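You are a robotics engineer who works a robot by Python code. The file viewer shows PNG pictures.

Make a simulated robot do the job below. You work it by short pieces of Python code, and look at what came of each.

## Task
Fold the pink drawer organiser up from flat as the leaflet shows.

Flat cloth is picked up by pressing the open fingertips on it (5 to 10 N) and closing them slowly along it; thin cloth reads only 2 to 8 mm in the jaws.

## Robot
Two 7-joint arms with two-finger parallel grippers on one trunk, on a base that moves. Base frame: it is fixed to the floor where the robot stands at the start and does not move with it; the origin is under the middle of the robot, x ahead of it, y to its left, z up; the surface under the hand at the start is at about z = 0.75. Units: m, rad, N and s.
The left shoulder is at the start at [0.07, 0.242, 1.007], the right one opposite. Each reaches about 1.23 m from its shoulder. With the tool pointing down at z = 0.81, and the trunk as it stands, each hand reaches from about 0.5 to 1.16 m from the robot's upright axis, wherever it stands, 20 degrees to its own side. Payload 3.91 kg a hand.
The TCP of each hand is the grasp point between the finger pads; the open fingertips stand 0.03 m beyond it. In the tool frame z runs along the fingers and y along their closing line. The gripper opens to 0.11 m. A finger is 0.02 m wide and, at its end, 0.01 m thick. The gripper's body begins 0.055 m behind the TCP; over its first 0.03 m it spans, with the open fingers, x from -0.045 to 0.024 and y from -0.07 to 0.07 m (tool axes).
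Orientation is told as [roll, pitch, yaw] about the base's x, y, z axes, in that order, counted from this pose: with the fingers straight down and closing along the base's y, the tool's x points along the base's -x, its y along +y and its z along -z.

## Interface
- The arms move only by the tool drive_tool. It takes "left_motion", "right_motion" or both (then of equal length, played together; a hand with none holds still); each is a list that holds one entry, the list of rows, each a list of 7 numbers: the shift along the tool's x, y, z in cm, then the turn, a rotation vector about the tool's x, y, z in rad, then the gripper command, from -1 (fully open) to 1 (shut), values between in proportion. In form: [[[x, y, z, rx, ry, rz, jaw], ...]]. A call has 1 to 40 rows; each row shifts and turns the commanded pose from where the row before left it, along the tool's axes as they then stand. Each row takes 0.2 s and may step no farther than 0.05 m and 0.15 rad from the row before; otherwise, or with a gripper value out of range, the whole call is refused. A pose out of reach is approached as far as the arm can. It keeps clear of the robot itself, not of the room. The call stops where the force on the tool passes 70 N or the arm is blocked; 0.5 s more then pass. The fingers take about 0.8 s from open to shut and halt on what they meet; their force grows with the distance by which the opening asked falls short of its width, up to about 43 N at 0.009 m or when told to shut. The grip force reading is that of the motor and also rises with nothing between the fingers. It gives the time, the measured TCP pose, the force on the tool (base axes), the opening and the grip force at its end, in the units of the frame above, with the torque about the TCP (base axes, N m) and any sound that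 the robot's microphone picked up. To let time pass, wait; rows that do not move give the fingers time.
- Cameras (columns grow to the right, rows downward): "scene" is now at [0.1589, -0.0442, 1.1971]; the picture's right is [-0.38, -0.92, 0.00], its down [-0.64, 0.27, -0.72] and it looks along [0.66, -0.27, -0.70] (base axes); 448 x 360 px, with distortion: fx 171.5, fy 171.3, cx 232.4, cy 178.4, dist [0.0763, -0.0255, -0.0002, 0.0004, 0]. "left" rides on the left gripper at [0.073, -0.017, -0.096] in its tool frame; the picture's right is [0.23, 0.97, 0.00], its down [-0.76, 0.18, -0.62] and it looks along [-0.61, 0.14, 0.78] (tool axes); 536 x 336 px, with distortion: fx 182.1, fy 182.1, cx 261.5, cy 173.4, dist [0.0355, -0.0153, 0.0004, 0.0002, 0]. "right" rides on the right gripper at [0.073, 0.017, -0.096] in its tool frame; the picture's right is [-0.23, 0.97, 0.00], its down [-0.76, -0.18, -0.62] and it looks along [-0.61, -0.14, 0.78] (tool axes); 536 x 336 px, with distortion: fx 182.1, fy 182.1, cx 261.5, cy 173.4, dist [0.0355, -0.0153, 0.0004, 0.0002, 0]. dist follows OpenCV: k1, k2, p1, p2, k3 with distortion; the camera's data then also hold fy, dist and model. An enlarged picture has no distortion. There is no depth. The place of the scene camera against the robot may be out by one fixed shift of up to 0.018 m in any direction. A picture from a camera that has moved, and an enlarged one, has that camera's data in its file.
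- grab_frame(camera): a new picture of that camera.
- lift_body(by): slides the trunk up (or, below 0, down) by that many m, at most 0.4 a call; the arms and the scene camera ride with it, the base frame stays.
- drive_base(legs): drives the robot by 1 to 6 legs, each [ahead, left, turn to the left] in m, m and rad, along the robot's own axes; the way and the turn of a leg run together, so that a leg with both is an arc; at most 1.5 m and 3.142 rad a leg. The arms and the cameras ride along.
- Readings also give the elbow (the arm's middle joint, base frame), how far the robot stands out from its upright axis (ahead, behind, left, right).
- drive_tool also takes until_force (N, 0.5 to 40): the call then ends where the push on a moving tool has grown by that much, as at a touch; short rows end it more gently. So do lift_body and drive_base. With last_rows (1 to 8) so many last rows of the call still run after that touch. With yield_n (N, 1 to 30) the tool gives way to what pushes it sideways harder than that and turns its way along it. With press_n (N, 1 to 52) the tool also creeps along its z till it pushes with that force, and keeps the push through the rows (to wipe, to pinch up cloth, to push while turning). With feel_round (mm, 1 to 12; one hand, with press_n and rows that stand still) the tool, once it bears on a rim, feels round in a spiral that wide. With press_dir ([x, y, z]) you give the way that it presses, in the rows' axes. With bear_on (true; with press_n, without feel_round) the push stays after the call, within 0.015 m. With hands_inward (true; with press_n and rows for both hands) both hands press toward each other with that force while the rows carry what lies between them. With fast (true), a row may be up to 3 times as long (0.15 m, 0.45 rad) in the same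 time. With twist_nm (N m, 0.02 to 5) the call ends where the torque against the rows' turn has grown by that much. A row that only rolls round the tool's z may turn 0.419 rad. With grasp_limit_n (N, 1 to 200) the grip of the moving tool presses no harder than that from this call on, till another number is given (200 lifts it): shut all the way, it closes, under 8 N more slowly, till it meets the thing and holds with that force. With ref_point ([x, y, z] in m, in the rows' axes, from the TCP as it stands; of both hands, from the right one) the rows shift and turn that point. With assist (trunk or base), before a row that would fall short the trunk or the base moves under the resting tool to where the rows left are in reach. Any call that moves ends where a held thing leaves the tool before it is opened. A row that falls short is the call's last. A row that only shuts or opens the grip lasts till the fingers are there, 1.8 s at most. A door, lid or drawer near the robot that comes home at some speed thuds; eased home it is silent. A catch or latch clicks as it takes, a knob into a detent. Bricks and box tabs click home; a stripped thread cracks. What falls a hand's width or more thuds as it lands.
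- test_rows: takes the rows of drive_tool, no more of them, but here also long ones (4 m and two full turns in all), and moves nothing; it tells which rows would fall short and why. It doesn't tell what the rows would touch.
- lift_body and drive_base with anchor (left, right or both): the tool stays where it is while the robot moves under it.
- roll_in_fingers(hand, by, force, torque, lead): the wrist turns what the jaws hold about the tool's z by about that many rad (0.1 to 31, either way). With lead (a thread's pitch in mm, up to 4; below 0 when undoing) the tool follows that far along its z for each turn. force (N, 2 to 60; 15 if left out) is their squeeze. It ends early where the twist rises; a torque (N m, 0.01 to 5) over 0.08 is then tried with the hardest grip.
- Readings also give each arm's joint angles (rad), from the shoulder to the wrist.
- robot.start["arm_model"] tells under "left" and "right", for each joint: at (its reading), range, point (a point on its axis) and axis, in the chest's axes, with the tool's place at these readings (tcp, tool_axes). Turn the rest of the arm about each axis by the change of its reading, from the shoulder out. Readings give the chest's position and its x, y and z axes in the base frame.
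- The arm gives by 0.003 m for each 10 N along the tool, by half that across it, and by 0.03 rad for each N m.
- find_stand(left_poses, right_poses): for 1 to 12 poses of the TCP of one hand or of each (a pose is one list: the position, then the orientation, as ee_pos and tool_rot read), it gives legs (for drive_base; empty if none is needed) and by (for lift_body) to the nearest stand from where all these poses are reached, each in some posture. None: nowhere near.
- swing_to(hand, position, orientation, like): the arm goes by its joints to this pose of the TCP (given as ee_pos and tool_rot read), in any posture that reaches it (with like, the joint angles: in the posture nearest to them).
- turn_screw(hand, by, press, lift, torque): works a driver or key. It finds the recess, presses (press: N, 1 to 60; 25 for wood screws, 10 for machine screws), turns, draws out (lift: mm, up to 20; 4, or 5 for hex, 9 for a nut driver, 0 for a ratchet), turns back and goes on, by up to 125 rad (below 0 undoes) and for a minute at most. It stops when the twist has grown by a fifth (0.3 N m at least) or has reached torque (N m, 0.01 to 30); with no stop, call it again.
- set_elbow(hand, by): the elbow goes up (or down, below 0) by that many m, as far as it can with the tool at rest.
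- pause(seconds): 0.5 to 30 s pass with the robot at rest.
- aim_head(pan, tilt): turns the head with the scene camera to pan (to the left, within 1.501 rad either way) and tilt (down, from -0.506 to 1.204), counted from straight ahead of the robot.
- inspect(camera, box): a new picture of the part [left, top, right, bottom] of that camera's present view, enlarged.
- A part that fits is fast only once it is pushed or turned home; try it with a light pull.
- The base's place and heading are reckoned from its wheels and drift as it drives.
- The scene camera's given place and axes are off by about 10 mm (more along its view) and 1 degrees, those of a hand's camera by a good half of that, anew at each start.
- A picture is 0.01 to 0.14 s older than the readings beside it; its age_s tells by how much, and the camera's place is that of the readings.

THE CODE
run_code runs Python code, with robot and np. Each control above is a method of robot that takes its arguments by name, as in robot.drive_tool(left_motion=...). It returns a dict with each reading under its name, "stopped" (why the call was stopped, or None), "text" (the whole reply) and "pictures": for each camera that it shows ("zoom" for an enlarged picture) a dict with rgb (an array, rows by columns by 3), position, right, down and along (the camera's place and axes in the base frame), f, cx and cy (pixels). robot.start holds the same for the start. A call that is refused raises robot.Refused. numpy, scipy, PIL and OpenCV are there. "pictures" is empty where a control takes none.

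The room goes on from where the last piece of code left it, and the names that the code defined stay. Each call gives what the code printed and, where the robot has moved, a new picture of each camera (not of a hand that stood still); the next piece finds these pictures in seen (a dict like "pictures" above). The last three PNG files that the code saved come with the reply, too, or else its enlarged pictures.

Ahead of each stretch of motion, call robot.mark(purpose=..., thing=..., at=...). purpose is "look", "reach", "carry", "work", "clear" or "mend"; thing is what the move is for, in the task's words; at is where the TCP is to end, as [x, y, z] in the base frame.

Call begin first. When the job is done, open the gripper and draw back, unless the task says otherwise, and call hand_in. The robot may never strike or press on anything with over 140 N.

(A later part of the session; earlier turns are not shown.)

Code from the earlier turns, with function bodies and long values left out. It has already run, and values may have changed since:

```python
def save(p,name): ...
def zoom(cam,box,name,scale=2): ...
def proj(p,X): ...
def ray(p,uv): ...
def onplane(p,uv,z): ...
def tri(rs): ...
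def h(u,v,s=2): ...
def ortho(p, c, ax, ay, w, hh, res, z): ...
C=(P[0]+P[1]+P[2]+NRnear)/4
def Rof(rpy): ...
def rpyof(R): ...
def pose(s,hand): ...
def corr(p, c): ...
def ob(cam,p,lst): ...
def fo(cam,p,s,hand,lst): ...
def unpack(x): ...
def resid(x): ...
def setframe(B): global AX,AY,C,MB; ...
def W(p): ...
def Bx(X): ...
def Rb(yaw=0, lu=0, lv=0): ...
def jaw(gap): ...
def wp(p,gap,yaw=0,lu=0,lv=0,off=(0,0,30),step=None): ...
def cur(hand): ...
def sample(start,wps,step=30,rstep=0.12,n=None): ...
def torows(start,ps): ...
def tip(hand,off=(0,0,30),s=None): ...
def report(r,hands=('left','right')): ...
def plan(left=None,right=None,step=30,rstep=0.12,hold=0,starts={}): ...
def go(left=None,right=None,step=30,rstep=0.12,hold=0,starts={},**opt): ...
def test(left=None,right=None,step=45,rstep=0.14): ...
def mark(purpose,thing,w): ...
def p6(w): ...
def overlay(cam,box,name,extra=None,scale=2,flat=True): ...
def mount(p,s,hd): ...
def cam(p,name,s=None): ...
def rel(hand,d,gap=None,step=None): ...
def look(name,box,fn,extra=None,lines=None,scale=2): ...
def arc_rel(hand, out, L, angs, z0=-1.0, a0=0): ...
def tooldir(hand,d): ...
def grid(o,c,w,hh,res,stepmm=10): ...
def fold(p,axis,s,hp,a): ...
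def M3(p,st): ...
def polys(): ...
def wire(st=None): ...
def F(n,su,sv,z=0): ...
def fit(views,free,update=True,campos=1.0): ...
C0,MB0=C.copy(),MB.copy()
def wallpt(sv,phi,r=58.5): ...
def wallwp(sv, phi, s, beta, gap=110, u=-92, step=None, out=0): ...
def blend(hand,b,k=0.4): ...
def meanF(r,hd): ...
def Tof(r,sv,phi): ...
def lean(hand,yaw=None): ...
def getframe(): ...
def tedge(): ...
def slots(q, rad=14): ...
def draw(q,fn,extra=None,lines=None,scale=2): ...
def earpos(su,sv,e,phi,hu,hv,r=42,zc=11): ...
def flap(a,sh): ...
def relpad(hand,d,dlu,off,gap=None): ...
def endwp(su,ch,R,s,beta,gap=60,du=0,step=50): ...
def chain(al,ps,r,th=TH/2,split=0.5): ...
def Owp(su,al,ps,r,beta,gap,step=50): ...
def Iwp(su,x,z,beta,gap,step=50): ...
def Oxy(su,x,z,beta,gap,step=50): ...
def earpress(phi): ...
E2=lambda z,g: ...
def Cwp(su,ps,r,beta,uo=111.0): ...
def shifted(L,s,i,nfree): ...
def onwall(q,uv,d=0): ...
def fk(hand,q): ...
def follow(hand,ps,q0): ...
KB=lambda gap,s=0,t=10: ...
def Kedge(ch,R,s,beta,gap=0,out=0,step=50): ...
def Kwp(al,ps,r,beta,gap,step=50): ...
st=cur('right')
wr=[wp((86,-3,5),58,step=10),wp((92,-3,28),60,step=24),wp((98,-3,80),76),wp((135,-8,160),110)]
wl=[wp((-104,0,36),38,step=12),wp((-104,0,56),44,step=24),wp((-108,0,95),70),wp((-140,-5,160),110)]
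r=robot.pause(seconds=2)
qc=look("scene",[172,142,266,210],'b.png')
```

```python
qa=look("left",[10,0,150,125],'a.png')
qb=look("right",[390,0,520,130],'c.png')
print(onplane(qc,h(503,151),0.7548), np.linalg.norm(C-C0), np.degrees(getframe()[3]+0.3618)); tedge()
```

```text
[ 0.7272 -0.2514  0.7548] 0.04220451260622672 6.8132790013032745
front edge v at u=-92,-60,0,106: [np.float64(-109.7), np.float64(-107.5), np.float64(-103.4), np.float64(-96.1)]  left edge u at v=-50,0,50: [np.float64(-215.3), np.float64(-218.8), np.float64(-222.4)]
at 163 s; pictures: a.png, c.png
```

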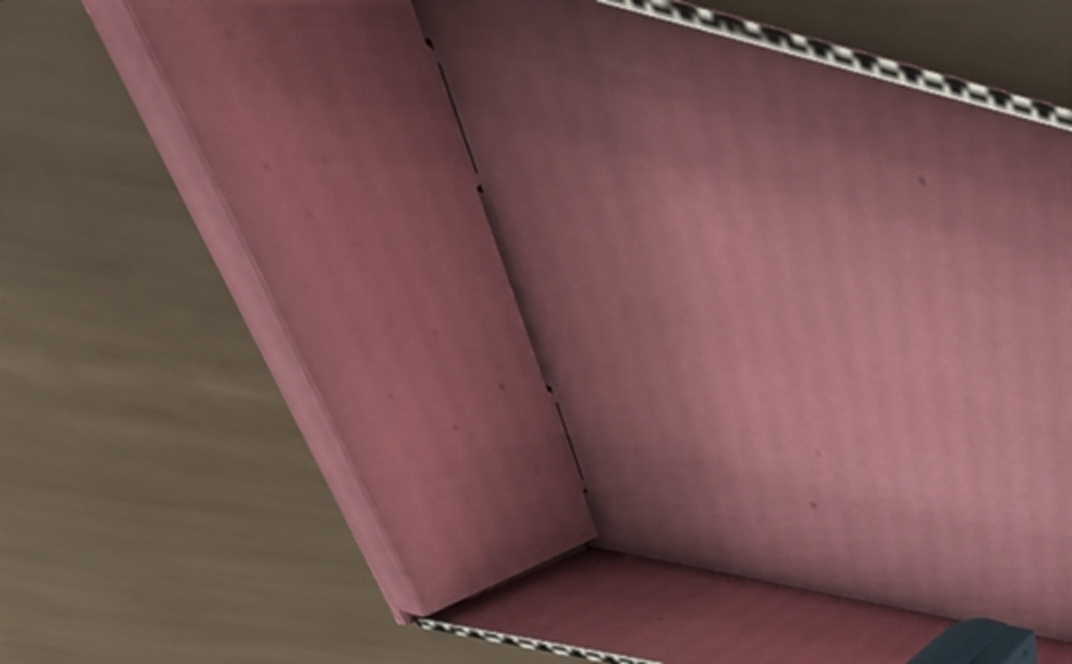

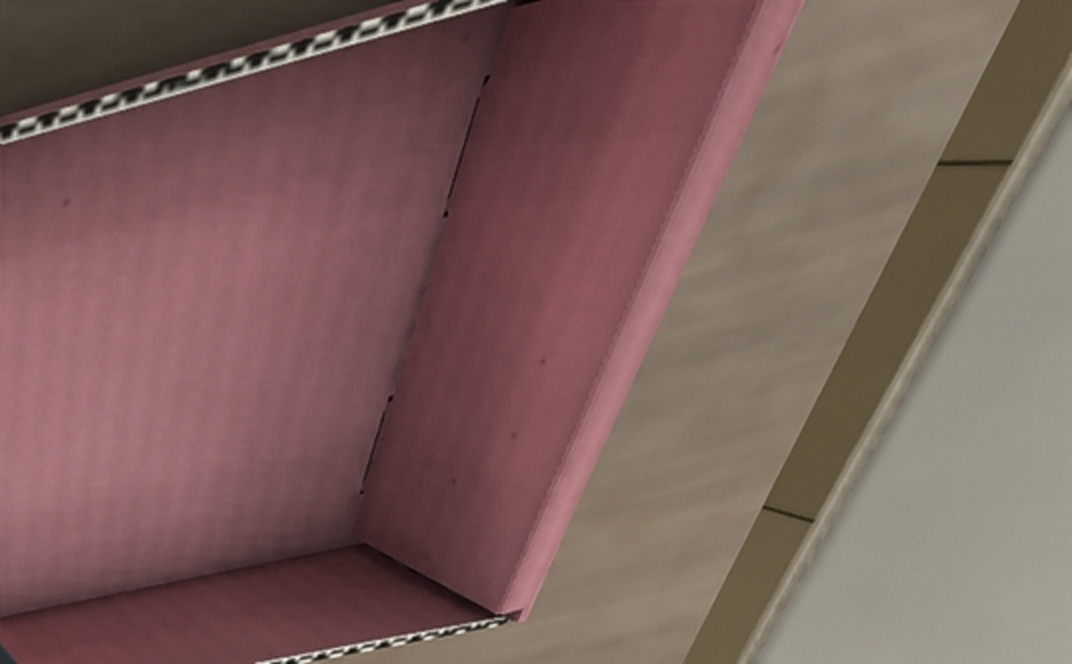

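Request:
hand_in()

```text
Handed in.
```

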